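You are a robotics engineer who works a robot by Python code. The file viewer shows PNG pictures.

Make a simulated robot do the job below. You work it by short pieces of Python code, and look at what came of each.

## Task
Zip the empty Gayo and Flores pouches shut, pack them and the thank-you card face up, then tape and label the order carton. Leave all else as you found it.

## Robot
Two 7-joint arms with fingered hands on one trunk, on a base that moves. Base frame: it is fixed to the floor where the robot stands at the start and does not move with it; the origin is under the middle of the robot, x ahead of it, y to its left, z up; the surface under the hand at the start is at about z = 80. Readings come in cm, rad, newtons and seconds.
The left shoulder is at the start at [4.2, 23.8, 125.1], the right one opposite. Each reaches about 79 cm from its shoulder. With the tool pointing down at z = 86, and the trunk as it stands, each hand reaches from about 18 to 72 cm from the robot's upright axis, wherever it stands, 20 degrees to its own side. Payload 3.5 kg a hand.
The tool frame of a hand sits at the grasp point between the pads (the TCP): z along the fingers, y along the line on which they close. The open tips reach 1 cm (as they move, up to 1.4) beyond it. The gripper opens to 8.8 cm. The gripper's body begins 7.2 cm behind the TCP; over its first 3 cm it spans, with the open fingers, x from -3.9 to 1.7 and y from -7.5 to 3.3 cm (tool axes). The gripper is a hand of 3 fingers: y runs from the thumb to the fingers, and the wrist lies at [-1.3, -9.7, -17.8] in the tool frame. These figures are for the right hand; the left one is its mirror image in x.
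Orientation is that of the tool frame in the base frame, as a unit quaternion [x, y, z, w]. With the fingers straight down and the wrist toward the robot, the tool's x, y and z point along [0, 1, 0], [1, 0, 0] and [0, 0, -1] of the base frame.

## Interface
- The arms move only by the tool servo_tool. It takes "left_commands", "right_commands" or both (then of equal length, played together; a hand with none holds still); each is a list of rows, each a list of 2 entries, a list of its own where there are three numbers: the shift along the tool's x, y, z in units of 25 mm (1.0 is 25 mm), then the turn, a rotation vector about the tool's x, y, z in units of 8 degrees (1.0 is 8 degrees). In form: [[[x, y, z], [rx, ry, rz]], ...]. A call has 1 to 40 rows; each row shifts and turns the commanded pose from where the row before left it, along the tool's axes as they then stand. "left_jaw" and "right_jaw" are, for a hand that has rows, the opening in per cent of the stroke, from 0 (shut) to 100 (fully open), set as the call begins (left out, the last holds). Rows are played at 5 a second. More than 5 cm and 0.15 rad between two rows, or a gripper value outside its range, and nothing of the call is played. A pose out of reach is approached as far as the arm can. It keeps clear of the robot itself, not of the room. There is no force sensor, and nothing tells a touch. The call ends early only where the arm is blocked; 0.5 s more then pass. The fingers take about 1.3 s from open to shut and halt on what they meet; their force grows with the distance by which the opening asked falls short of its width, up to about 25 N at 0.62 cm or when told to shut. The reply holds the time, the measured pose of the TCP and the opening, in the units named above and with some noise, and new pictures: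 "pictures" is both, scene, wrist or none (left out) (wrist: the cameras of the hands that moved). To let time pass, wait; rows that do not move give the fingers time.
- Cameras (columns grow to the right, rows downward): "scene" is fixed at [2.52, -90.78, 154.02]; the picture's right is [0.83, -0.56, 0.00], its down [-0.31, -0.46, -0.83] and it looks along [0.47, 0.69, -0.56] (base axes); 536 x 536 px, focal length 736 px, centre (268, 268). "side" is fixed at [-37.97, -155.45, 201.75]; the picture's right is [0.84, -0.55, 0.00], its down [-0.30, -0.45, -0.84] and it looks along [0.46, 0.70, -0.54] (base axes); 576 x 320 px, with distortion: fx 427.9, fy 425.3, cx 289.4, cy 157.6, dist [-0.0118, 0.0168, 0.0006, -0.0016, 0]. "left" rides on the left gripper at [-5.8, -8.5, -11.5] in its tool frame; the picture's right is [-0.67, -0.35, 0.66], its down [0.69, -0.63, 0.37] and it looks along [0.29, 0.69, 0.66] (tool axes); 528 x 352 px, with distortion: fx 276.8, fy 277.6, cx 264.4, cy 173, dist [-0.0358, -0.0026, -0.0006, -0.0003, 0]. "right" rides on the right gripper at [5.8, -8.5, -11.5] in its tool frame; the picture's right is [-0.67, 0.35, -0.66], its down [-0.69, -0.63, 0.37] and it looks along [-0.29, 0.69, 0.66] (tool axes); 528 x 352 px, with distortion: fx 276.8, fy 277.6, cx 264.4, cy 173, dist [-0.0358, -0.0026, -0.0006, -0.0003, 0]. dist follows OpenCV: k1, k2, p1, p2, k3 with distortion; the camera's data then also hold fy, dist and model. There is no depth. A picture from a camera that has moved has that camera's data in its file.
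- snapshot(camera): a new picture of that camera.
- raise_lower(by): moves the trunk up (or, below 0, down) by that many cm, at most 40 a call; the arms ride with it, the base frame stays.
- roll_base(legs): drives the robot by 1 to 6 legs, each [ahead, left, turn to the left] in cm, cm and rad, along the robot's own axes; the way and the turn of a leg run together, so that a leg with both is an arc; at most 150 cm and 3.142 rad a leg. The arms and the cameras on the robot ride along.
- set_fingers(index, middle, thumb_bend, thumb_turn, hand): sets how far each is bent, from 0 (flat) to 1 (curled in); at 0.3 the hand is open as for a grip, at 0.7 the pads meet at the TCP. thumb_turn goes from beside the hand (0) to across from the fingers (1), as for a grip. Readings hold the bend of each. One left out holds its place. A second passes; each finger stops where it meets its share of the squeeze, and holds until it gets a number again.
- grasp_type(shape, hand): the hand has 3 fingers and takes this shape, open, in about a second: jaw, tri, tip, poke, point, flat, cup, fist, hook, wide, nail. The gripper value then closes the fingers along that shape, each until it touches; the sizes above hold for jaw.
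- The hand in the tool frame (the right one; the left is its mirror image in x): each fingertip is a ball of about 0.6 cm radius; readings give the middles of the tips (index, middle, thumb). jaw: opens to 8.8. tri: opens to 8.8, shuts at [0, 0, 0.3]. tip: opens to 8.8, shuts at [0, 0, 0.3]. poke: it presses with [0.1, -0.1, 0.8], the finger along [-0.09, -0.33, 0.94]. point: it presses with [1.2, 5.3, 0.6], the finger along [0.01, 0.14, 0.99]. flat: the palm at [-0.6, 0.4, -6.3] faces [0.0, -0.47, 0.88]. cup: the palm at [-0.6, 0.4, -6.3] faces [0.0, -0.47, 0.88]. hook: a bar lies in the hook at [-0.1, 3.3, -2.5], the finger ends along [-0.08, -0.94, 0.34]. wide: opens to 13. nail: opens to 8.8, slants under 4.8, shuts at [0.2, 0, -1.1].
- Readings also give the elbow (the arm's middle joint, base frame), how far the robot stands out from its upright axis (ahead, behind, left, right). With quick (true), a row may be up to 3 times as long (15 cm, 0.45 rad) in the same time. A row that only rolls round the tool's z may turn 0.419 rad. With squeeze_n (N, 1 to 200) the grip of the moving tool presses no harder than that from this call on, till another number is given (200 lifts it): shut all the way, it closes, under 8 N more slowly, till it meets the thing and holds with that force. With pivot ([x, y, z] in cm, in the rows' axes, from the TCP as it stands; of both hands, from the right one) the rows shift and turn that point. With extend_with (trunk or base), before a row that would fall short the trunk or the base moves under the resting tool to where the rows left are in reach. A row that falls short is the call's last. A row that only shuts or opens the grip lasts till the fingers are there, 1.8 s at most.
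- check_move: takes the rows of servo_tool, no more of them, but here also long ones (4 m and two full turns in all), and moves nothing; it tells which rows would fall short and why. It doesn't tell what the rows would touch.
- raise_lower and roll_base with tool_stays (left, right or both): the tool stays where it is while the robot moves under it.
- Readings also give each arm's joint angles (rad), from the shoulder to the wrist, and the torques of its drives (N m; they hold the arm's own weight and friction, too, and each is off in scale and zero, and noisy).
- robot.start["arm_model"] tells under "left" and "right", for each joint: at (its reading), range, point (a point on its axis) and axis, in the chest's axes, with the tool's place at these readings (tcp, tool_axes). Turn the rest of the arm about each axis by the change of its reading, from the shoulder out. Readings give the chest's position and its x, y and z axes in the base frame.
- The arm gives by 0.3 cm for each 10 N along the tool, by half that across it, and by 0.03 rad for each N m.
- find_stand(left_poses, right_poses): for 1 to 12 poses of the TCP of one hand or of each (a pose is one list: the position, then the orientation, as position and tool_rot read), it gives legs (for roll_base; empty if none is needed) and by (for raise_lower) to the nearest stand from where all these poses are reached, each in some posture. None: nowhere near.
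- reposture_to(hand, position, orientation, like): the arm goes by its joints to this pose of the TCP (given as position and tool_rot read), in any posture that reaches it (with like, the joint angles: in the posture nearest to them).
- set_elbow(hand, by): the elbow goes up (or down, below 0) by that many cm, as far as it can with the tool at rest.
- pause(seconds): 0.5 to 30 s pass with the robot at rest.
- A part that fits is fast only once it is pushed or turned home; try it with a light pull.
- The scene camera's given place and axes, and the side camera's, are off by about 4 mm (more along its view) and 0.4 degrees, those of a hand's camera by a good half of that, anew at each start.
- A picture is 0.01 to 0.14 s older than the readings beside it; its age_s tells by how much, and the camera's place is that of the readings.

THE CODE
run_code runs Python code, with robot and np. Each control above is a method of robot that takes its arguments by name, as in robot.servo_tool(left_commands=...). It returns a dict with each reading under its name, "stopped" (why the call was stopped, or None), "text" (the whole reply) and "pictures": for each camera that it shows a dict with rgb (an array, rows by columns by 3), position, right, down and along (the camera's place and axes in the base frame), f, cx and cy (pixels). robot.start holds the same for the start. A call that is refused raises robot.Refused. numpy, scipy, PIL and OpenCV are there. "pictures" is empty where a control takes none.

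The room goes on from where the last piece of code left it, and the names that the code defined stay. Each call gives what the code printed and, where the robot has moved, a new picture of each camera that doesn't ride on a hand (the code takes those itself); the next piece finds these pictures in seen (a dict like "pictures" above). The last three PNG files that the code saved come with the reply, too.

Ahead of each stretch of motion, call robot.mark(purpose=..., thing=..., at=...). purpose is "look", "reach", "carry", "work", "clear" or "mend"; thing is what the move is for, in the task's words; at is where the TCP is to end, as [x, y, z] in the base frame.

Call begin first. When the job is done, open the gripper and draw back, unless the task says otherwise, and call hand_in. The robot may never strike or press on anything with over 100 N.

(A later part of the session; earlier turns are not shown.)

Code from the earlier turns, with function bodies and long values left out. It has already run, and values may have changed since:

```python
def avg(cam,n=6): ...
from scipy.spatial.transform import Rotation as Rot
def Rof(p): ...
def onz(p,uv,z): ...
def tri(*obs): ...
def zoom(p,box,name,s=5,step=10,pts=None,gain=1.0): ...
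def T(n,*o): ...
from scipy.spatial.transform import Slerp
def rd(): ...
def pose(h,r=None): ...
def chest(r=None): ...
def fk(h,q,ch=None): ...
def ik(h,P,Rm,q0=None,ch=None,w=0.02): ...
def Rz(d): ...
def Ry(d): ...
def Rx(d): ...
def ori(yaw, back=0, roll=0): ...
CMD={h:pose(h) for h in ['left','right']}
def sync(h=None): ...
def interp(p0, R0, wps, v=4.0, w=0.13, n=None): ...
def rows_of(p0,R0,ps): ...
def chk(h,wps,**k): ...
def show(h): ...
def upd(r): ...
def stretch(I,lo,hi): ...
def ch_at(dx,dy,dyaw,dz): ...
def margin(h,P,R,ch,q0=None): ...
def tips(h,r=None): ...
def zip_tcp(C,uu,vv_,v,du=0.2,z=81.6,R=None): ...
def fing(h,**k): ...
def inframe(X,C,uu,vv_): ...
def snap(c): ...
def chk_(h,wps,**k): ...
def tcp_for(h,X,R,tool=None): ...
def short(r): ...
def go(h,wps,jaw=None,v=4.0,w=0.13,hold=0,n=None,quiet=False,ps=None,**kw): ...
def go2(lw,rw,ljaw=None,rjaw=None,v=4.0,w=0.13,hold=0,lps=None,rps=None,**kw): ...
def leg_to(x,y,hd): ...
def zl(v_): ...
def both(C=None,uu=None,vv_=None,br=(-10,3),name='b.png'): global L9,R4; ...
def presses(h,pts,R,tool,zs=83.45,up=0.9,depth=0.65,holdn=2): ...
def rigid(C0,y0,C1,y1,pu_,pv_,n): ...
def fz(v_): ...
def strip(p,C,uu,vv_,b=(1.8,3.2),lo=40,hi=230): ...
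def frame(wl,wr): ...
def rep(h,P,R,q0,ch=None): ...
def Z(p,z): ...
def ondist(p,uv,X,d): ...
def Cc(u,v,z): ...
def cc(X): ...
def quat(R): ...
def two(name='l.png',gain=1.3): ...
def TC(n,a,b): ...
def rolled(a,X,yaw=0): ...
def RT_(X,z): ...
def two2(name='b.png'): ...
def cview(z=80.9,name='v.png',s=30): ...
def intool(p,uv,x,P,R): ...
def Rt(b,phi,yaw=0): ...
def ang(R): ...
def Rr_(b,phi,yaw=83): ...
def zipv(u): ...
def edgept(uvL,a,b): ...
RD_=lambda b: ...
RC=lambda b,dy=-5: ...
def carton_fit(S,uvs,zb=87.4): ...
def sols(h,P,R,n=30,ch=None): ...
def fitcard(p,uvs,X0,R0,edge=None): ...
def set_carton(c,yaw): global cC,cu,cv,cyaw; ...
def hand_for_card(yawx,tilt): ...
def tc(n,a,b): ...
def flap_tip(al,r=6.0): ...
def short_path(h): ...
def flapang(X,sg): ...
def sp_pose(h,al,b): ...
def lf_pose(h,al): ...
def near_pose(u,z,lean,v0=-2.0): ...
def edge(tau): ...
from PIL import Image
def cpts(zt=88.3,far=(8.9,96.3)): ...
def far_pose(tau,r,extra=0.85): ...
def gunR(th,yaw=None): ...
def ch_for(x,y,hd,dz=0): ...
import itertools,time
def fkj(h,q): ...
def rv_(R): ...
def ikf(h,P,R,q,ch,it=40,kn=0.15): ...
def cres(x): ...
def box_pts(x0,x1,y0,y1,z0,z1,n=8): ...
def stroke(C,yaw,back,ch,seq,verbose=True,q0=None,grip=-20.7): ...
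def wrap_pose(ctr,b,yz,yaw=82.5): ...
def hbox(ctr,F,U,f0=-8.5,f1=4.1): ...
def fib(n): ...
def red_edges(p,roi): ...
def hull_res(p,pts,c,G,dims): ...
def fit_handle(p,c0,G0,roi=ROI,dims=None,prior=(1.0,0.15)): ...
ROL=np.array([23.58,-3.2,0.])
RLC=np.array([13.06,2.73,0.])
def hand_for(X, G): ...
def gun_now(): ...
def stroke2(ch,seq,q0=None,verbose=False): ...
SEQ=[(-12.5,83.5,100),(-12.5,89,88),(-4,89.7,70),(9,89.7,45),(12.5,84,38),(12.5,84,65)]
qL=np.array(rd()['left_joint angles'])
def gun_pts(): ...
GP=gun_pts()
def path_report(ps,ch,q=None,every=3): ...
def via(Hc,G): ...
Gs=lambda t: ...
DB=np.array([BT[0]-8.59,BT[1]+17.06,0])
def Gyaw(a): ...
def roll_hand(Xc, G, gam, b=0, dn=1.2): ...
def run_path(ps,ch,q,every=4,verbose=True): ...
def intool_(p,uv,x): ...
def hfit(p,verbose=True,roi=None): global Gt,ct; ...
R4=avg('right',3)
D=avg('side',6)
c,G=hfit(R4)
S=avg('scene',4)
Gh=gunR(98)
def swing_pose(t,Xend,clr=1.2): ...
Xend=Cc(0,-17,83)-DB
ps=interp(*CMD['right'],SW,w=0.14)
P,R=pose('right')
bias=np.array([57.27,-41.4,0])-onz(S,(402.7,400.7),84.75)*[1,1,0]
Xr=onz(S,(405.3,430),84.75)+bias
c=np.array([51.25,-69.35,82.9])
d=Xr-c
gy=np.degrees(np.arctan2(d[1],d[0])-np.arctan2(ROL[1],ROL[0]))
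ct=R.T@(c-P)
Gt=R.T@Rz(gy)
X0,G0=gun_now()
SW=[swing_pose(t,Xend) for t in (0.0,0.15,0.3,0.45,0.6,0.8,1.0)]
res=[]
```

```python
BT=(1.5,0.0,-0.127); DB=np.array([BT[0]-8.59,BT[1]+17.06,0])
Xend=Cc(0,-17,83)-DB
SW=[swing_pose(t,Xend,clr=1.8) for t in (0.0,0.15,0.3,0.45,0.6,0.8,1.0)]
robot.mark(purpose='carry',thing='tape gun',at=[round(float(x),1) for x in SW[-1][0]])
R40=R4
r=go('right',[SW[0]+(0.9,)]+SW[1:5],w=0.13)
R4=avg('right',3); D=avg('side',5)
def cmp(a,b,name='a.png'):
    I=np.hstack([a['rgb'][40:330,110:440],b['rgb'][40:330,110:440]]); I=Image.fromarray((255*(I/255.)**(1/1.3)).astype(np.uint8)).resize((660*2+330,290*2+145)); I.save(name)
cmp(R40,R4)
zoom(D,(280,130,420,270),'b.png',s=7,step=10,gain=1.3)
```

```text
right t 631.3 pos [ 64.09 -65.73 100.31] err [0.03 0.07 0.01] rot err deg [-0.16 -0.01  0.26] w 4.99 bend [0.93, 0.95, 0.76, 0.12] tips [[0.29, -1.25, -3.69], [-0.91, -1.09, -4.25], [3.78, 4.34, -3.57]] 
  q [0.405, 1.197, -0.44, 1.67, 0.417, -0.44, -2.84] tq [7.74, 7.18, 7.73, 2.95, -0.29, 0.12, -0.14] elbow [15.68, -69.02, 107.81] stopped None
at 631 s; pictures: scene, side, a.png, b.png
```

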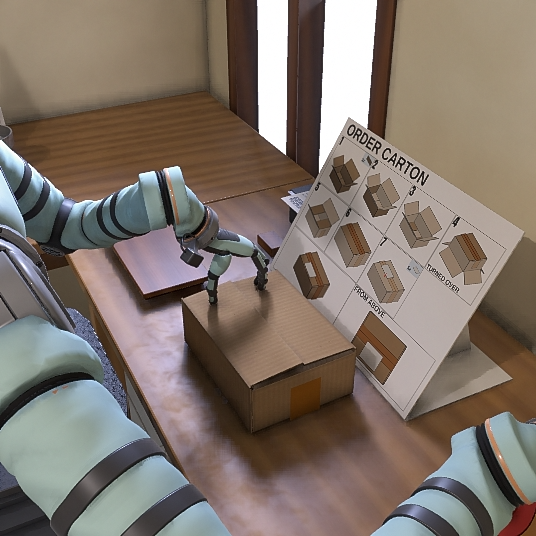

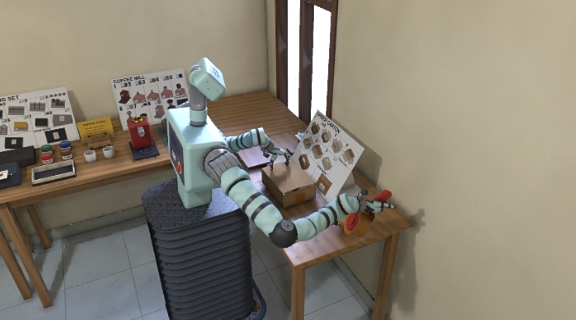

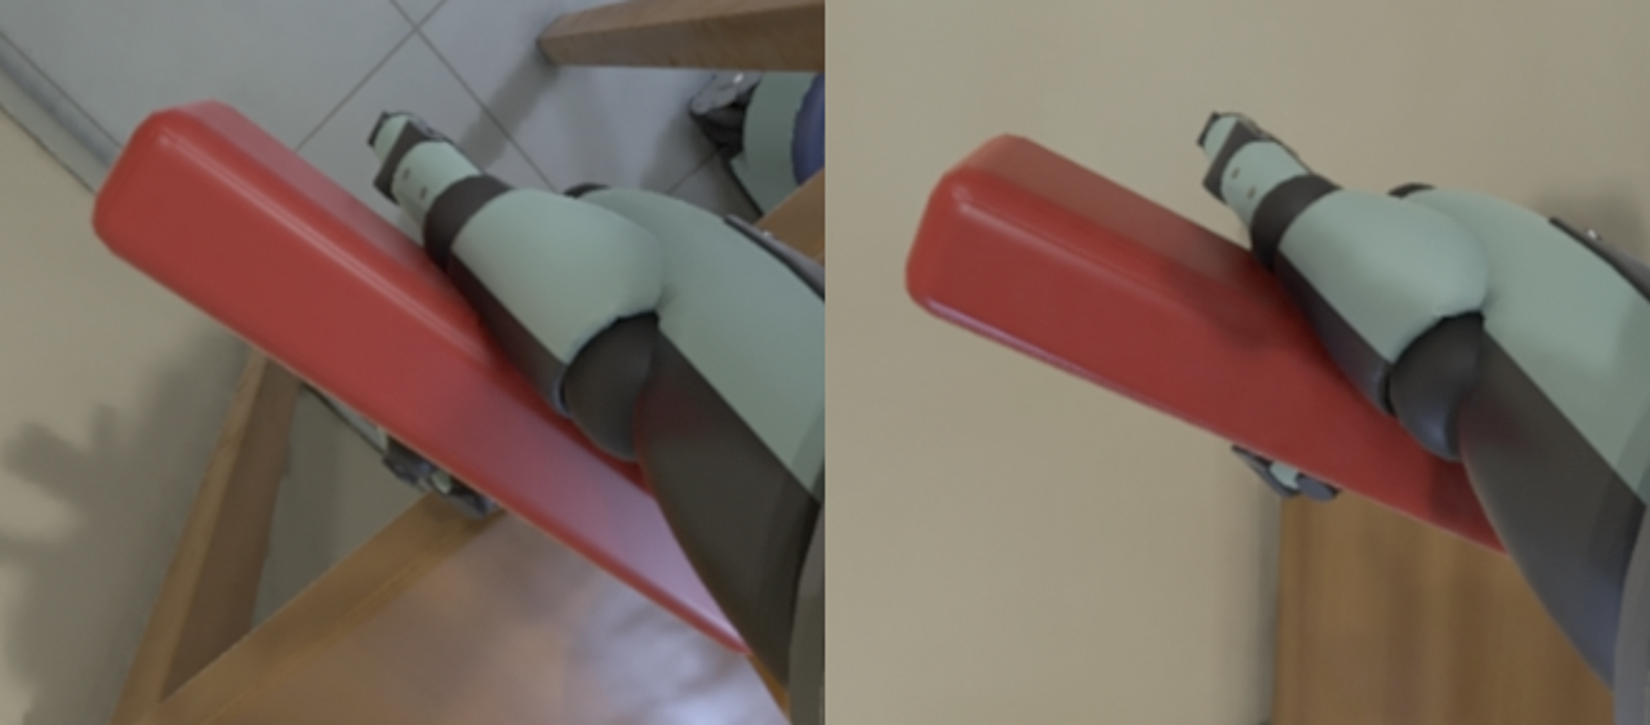

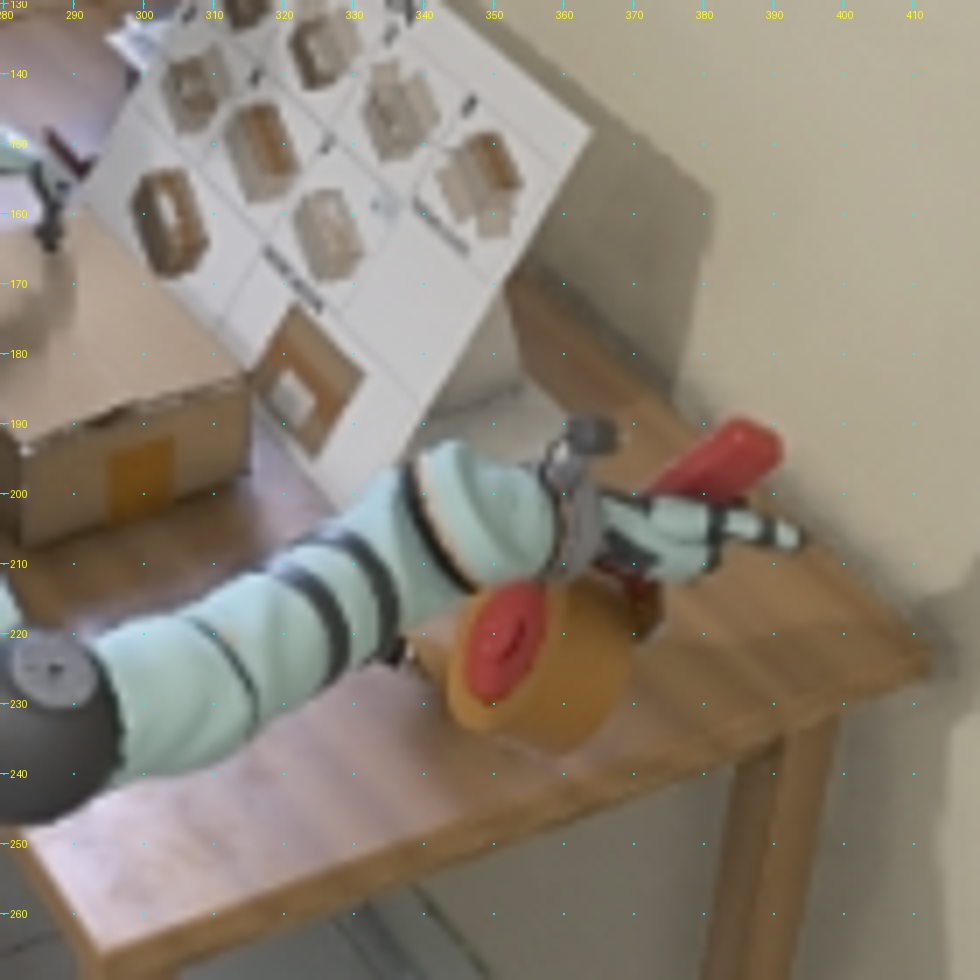

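```python
ROI=[[(90,20),(250,20),(255,100),(266,128),(262,140),(215,165),(100,200)],[(205,170),(262,200),(258,218),(200,195)],[(325,228),(372,245),(368,265),(318,248)]]
c,G=hfit(R4); print(np.round(c,2),np.round(G,2))
X,G=gun_now(); print('roller',np.round(X,2),'lowest',np.round((X+(GP-ROL)@G.T)[:,2].min(),2))
a_=np.linspace(0,2*np.pi,24,endpoint=False)
def gun_outline(X,G):
    P=[]
    for n_ in (-2.4,2.4):
        P+=[RLC+[5.35*np.cos(t),5.35*np.sin(t),n_] for t in a_]+[ROL+[1.2*np.cos(t),1.2*np.sin(t),n_] for t in a_[::2]]+[ROL+[-1.18,2.65,n_]]
    P+=[np.array([-6.3,a,b]) for a in(-1,1) for b in(-1.4,1.4)]
    return X+(np.array(P)-ROL)@G.T
zoom(D,(320,180,410,250),'b.png',s=14,step=10,gain=1.3,pts=gun_outline(X,G))
```

```text
rms 0.33 n 99 axis at x=0 [ 0.   -0.45 -5.29] ctr x 1.10 F [-0.93  0.19 -0.31] b_eff 68.4
[ 59.51 -67.88 100.79] [[-0.38 -0.62 -0.69]
 [ 0.45 -0.77  0.45]
 [-0.81 -0.14  0.58]]
roller [ 52.53 -54.7   82.25] lowest 79.53
at 631 s; pictures: b.png
```

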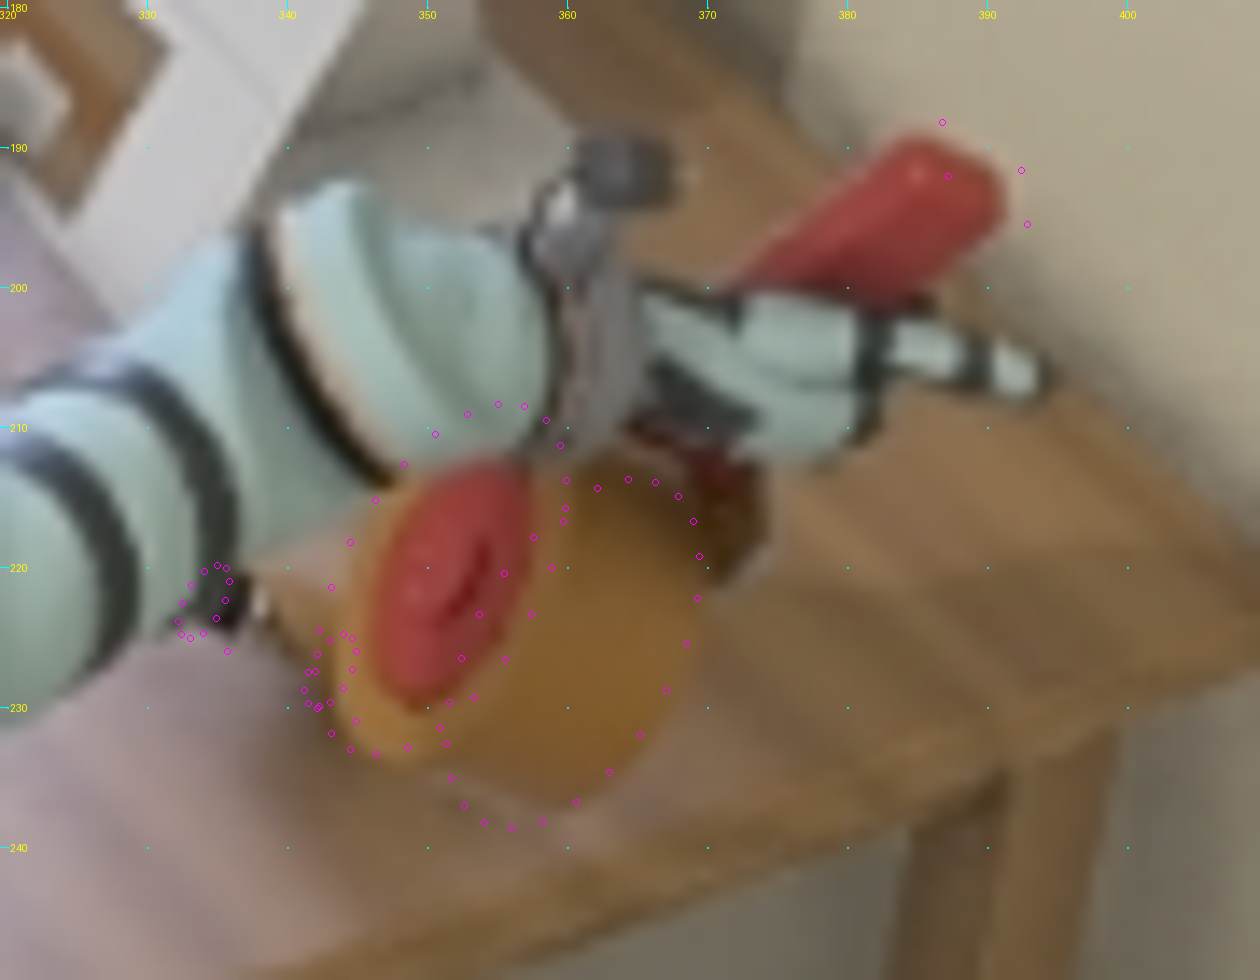

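```python
X0,G0=gun_now()
SW=[swing_pose(t,Xend,clr=2.0) for t in (0.0,0.3,0.65,1.0)]
ps=interp(*CMD['right'],SW,w=0.13); qe=path_report(ps,chest(),every=2)
t=robot.check_move(right_commands=rows_of(*CMD['right'],ps)); print(t['text'][:600])
print(np.round(SW[-1][0],1))
```

```text
0 e 0.0 m 0.28 [ 0.47  1.29 -0.52  1.71  0.41 -0.46 -2.72] el [ 16. -70. 111.] wr [ 44. -65. 106.] gun z 82.0 x 47..63 y -72..-52
2 e 0.0 m 0.40 [ 0.36  1.24 -0.41  1.74 -0.   -0.25 -2.6 ] el [ 15. -70. 109.] wr [ 43. -65. 105.] gun z 82.0 x 48..62 y -70..-53
4 e 0.0 m 0.44 [ 0.26  1.13 -0.27  1.74 -0.33 -0.07 -2.57] el [ 13. -69. 105.] wr [ 42. -65. 104.] gun z 81.9 x 49..60 y -69..-53
6 e 0.0 m 0.38 [ 0.19  0.96 -0.09  1.73 -0.63  0.19 -2.62] el [ 12. -67. 101.] wr [ 41. -66. 102.] gun z 81.9 x 50..59 y -68..-53
8 e 0.0 m 0.24 [ 0.17  0.77  0.07  1.7  -0.87  0.5  -2.76] el [ 12. -63.  97.] wr [ 41. -66. 101.] gun z 82.0 x 51..58 y -68..-53
every row is in reach
right fingertips at the last pose, as now bent (base frame): [[54.6, -59.5, 106.2], [54.5, -59.3, 104.9], [59.6, -63.3, 108.1]]
[ 57.3 -57.  107.2]
at 631 s; pictures: scene, side
```

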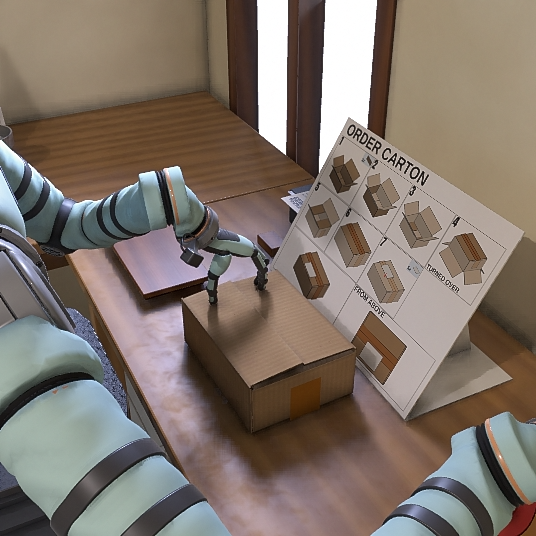

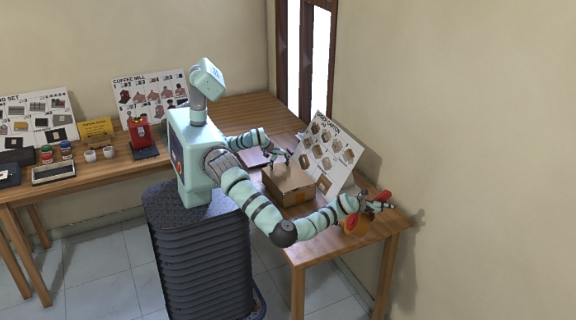

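```python
R40=R4
r=go('right',None,ps=ps)
R4=avg('right',3); D=avg('side',5); c,G=hfit(R4)
X,G=gun_now(); print('roller',np.round(X,2),'lowest',np.round((X+(GP-ROL)@G.T)[:,2].min(),2),'rot err',np.round(np.degrees(Rot.from_matrix(Gh.T@G).as_rotvec()),1))
cmp(R40,R4)
zoom(D,(300,150,410,260),'b.png',s=10,step=10,gain=1.3,pts=gun_outline(X,G))
```

```text
right t 633.4 pos [ 57.43 -56.99 107.23] err [0.09 0.03 0.04] rot err deg [0.25 0.07 0.12] w 4.99 bend [0.93, 0.95, 0.76, 0.12] tips [[0.31, -1.19, -3.81], [-0.84, -0.95, -4.16], [3.65, 4.4, -3.59]] 
  q [0.166, 0.785, 0.068, 1.705, -0.845, 0.49, -2.761] tq [7.79, 5.71, 8.08, 5.77, 0.69, 0.03, -0.14] elbow [11.58, -63.31, 97.11] stopped None
rms 0.40 n 95 axis at x=0 [ 0.   -0.43 -5.32] ctr x 0.70 F [-0.92  0.27 -0.29] b_eff 72.5
roller [ 57.32 -55.1   82.91] lowest 81.41 rot err [3.6 4.9 0.5]
at 633 s; pictures: scene, side, a.png, b.png
```

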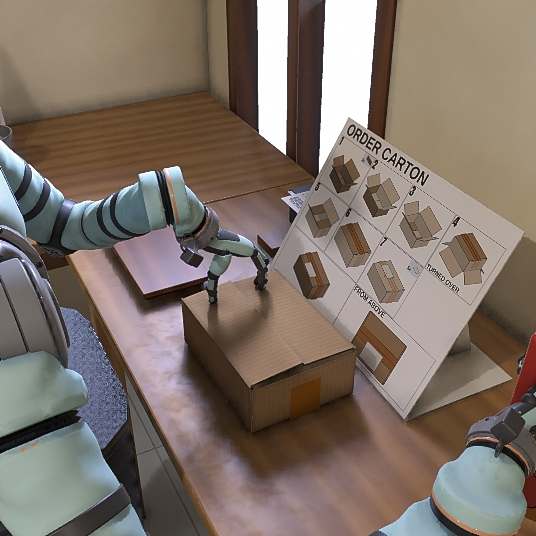

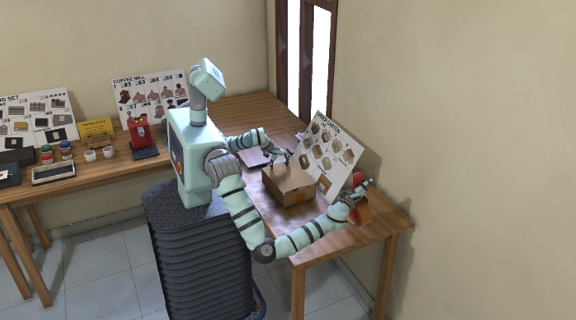

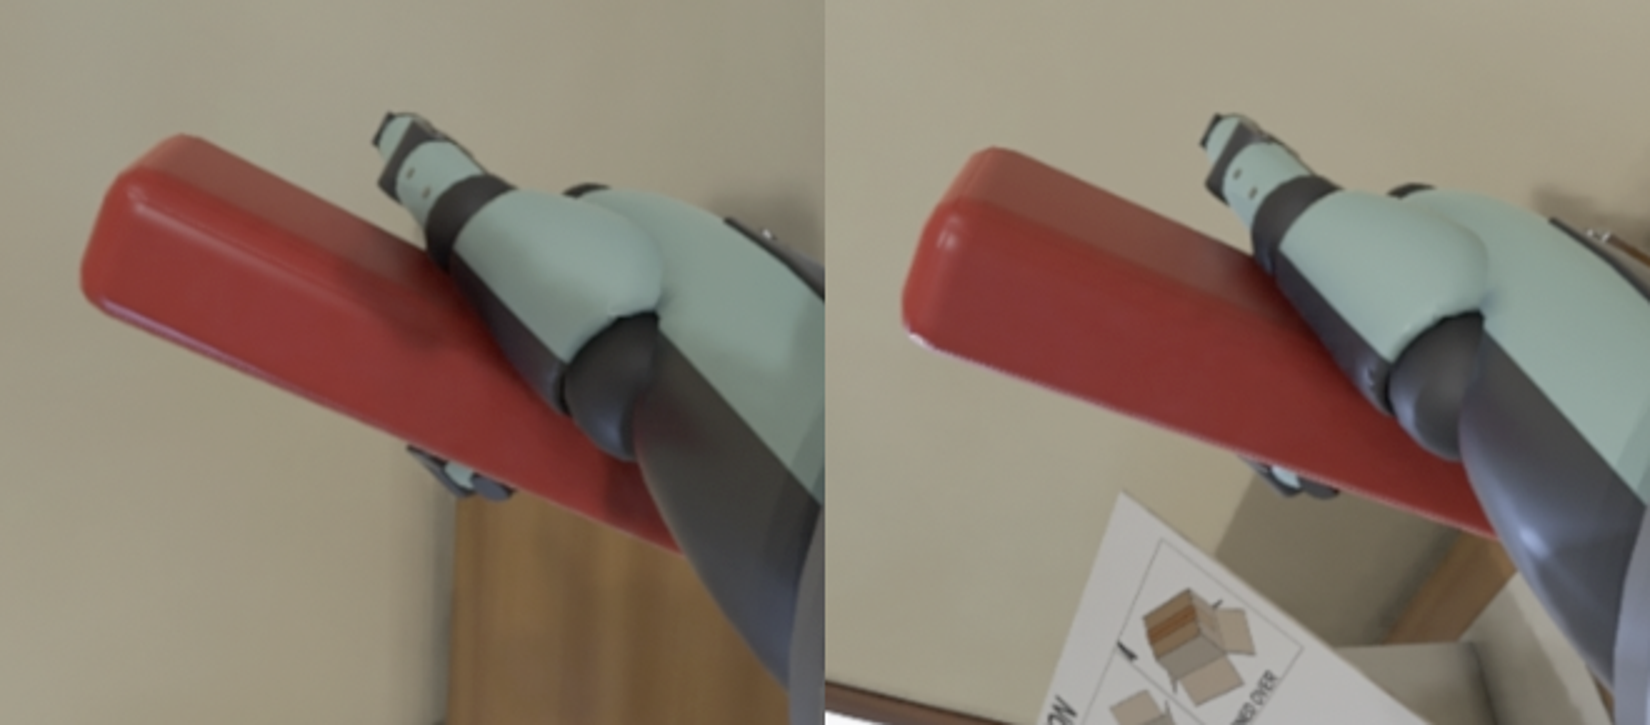

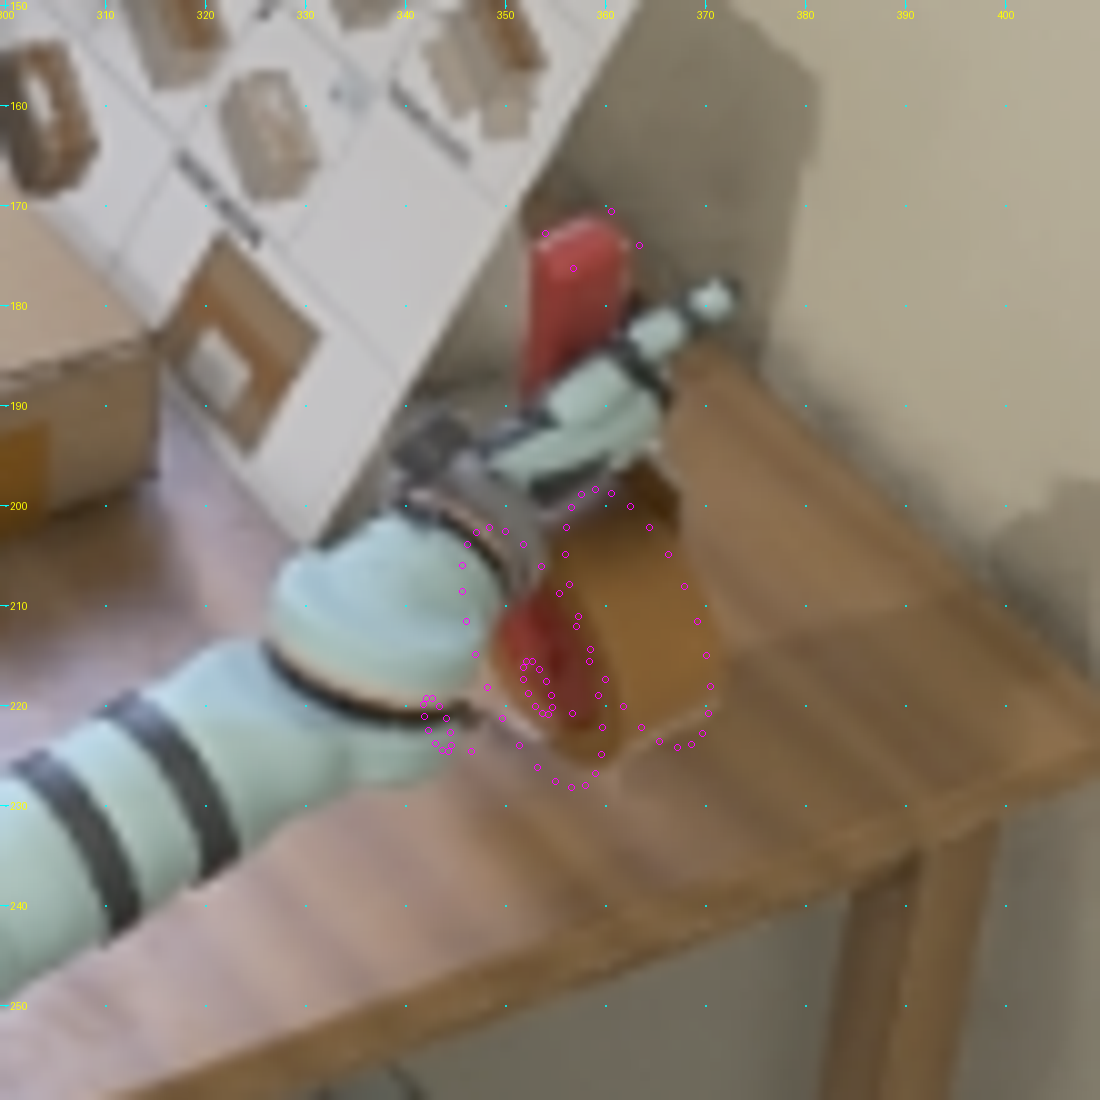

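```python
R40=R4; ct_prev,Gt_prev=ct.copy(),Gt.copy()
lg=leg_to(*BT); print(lg)
robot.mark(purpose='carry',thing='tape gun',at=[round(float(x),1) for x in CMD['right'][0]+DB])
r=upd(robot.roll_base(legs=[lg],tool_stays='left')); print(r['stopped'],r['robot x, y, heading'],r['time_s'])
print(r['text'][:300])
Lcmd=CMD['left']; show('left'); sync('right'); show('right')
R4=avg('right',3); D=avg('side',5); S=avg('scene',5); L9=avg('left',3); c,G=hfit(R4)
X,G=gun_now(); print('roller',np.round(X,2),np.round(cc(X),2),'lowest',np.round((X+(GP-ROL)@G.T)[:,2].min(),2),'rot err',np.round(np.degrees(Rot.from_matrix(Gh.T@G).as_rotvec()),1))
cmp(R40,R4)
zoom(S,(200,220,480,480),'b.png',s=5,step=20,gain=1.3,pts=gun_outline(X,G)-bias-[0,0,.55])
zoom(L9,(128,0,528,352),'c.png',s=3,step=20,gain=1.2,pts=gun_outline(X,G))
```

```text
[-9.193699964245079, 16.024593004736186, 0.0]
None [1.88, -0.05, -0.131] 637.6
time_s: 637.6
left_position: [49.83, -13.17, 89.51]
left_tool_rot: [0.733, 0.68, 0.0, 0.0]
left_width: 6.42
left_shape: jaw
left_bend: [0.41, 0.4, 0.41, 0.99]
left_fingertips: [[-0.43, 3.76, 0.33], [0.91, 3.86, 0.24], [0.05, -4.1, 0.24]]
left_joint angles: [0.965, 0.068, -0.841, 1.531, 0.831, -2.084
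left t 637.6 pos [ 49.83 -13.17  89.51] err [0.18 0.11 0.24] rot err deg [0.  0.  0.3] w 6.42 bend [0.41, 0.4, 0.41, 0.99] tips [[-0.43, 3.76, 0.33], [0.91, 3.86, 0.24], [0.05, -4.1, 0.24]] 
  q [0.965, 0.068, -0.841, 1.531, 0.831, -2.084, 1.845] tq [8.54, 0.94, 2.05, 1.72, 0.09, -0.02, -0.04] elbow [32.82, 15.44, 99.76] stopped None
right t 637.6 pos [ 50.41 -39.84 107.18] err [0. 0. 0.] rot err deg [0. 0. 0.] w 4.99 bend [0.93, 0.95, 0.76, 0.12] tips [[0.31, -1.19, -3.81], [-0.84, -0.95, -4.16], [3.65, 4.4, -3.59]] 
  q [0.166, 0.787, 0.066, 1.709, -0.841, 0.487, -2.759] tq [7.53, 6.21, 7.59, 5.46, 0.56, 0.0, -0.12] elbow [5.12, -46.24, 97.15] stopped None
rms 0.62 n 97 axis at x=0 [-0.   -0.28 -5.3 ] ctr x 0.97 F [-0.92  0.27 -0.29] b_eff 73.1
roller [ 50.35 -38.09  83.1 ] [  2.38 -17.24  83.1 ] lowest 81.61 rot err [4.1 4.7 0.6]
at 638 s; pictures: scene, side, a.png, b.png, c.png
```

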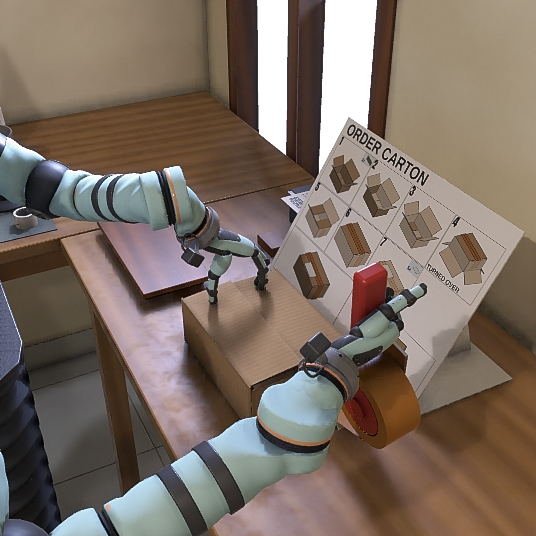

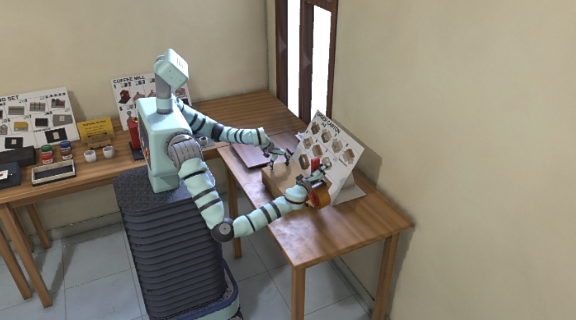

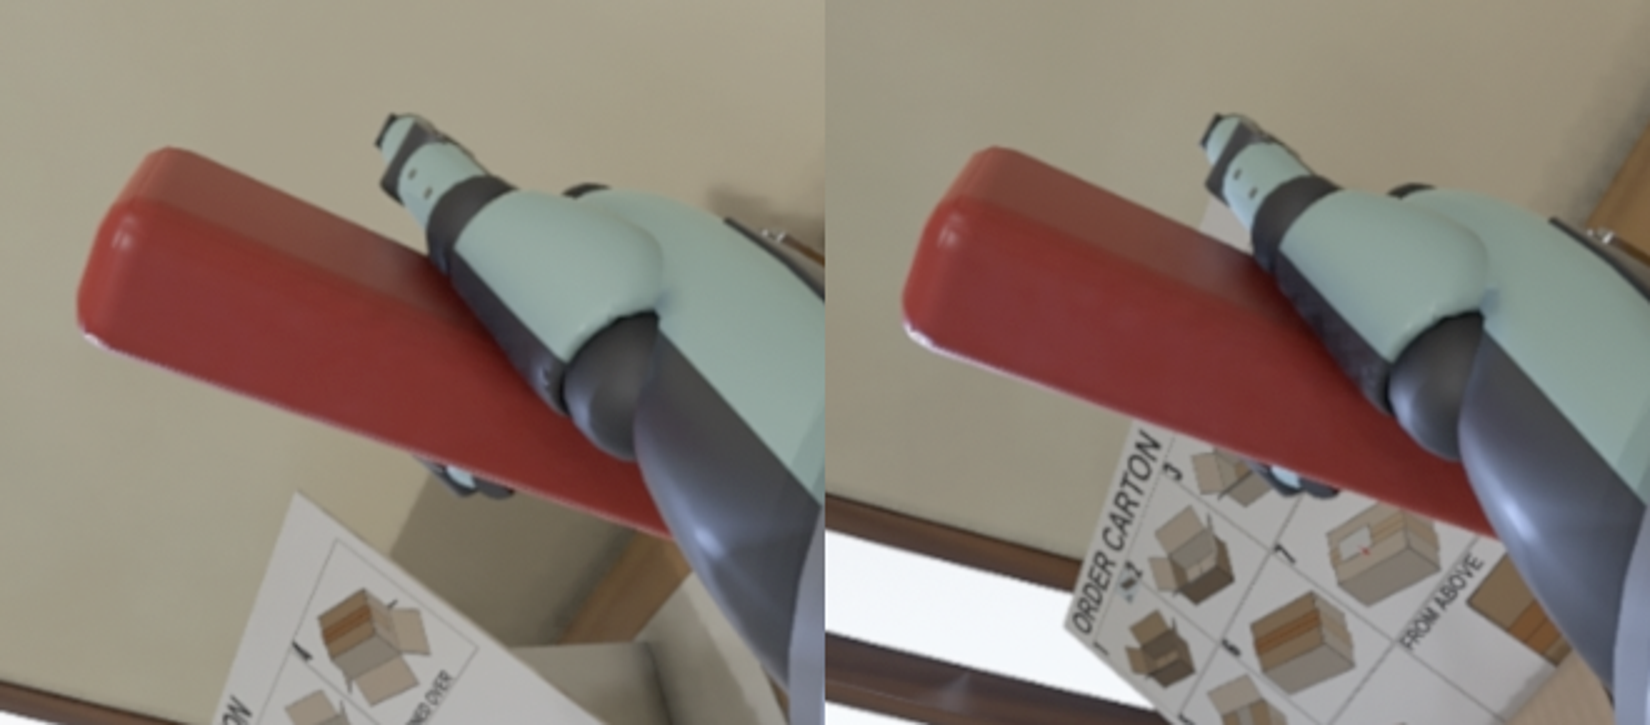

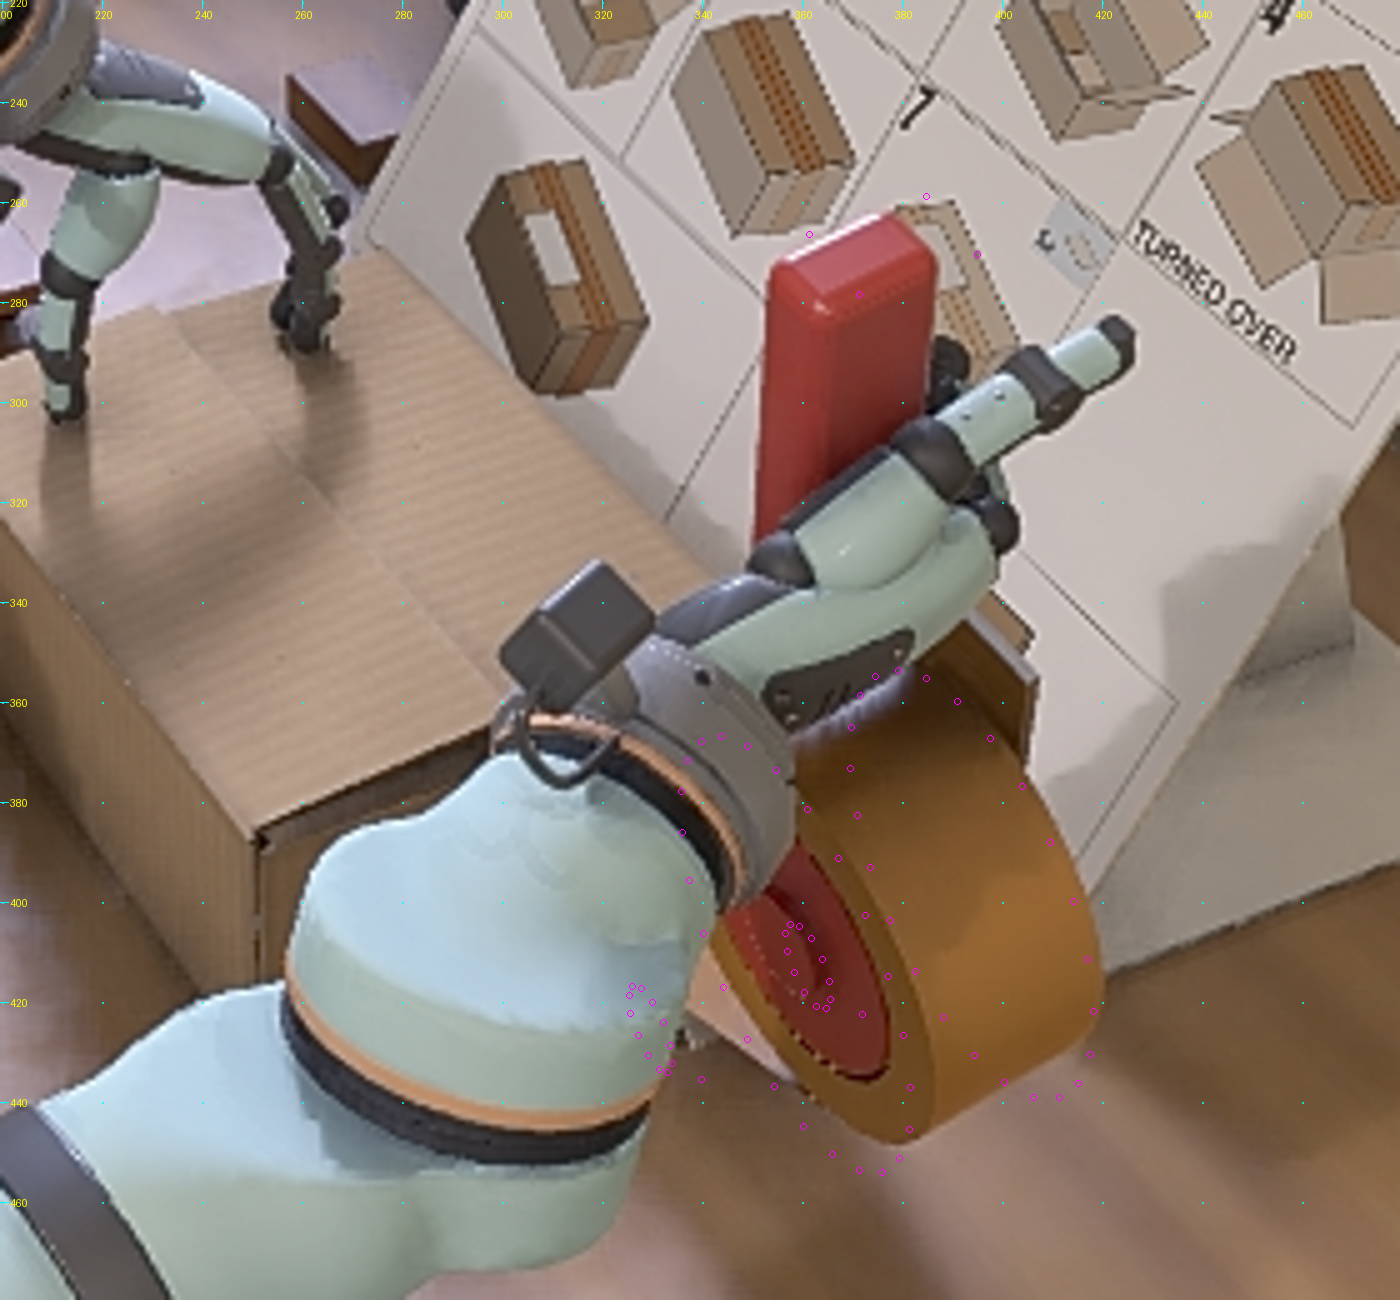

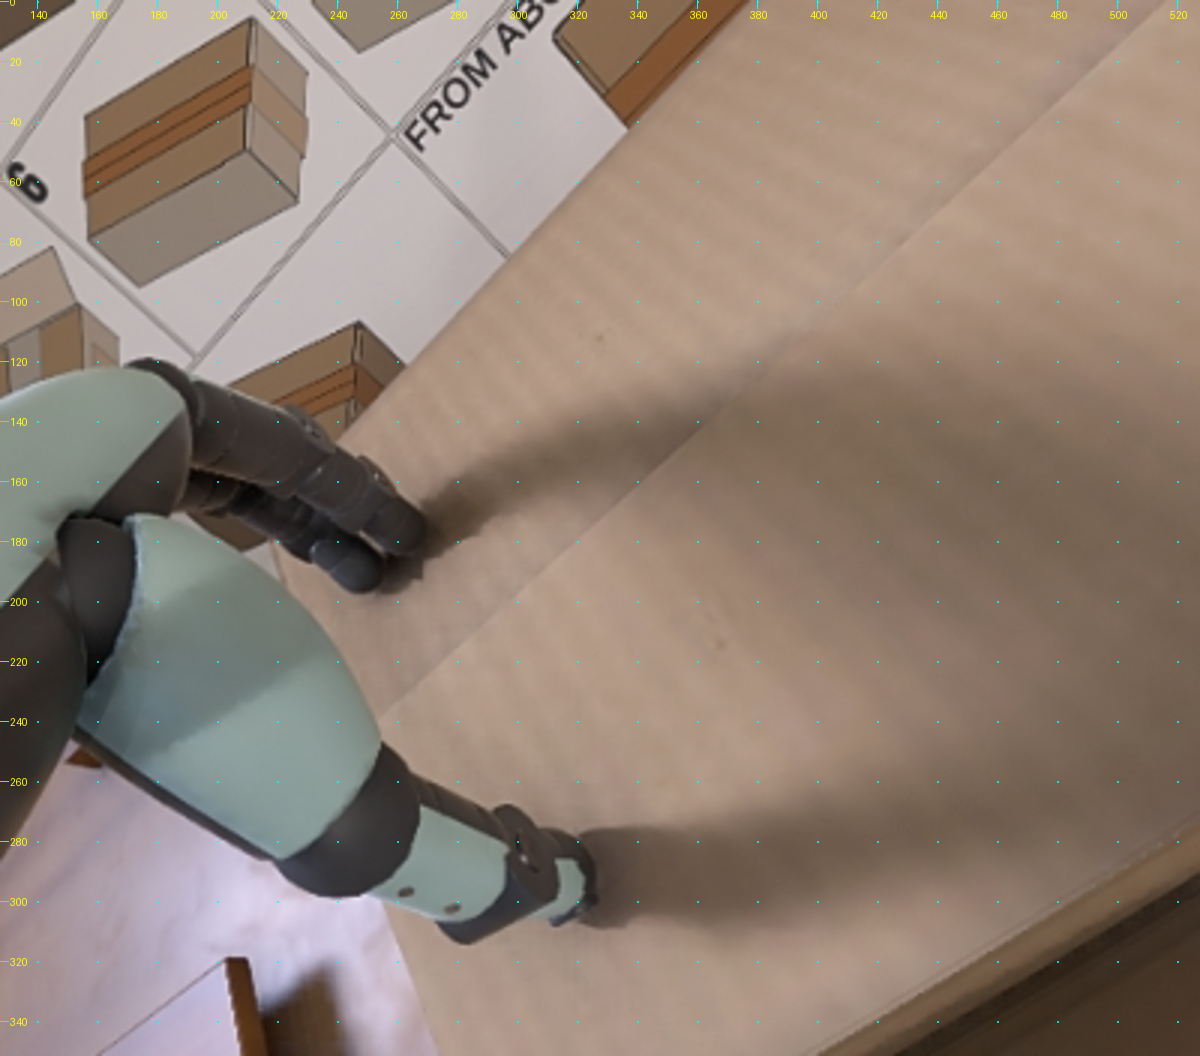

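```python
S=avg('scene',10); R4=avg('right',6)
zoom(S,(325,345,430,460),'a.png',s=12,step=10,gain=1.6)
zoom(S,(340,250,440,345),'b.png',s=12,step=10,gain=1.3,pts=tips('right'))
zoom(S,(170,255,290,320),'c.png',s=12,step=10,gain=1.3,pts=tips('left'))
```

```text
at 638 s; pictures: a.png, b.png, c.png
```

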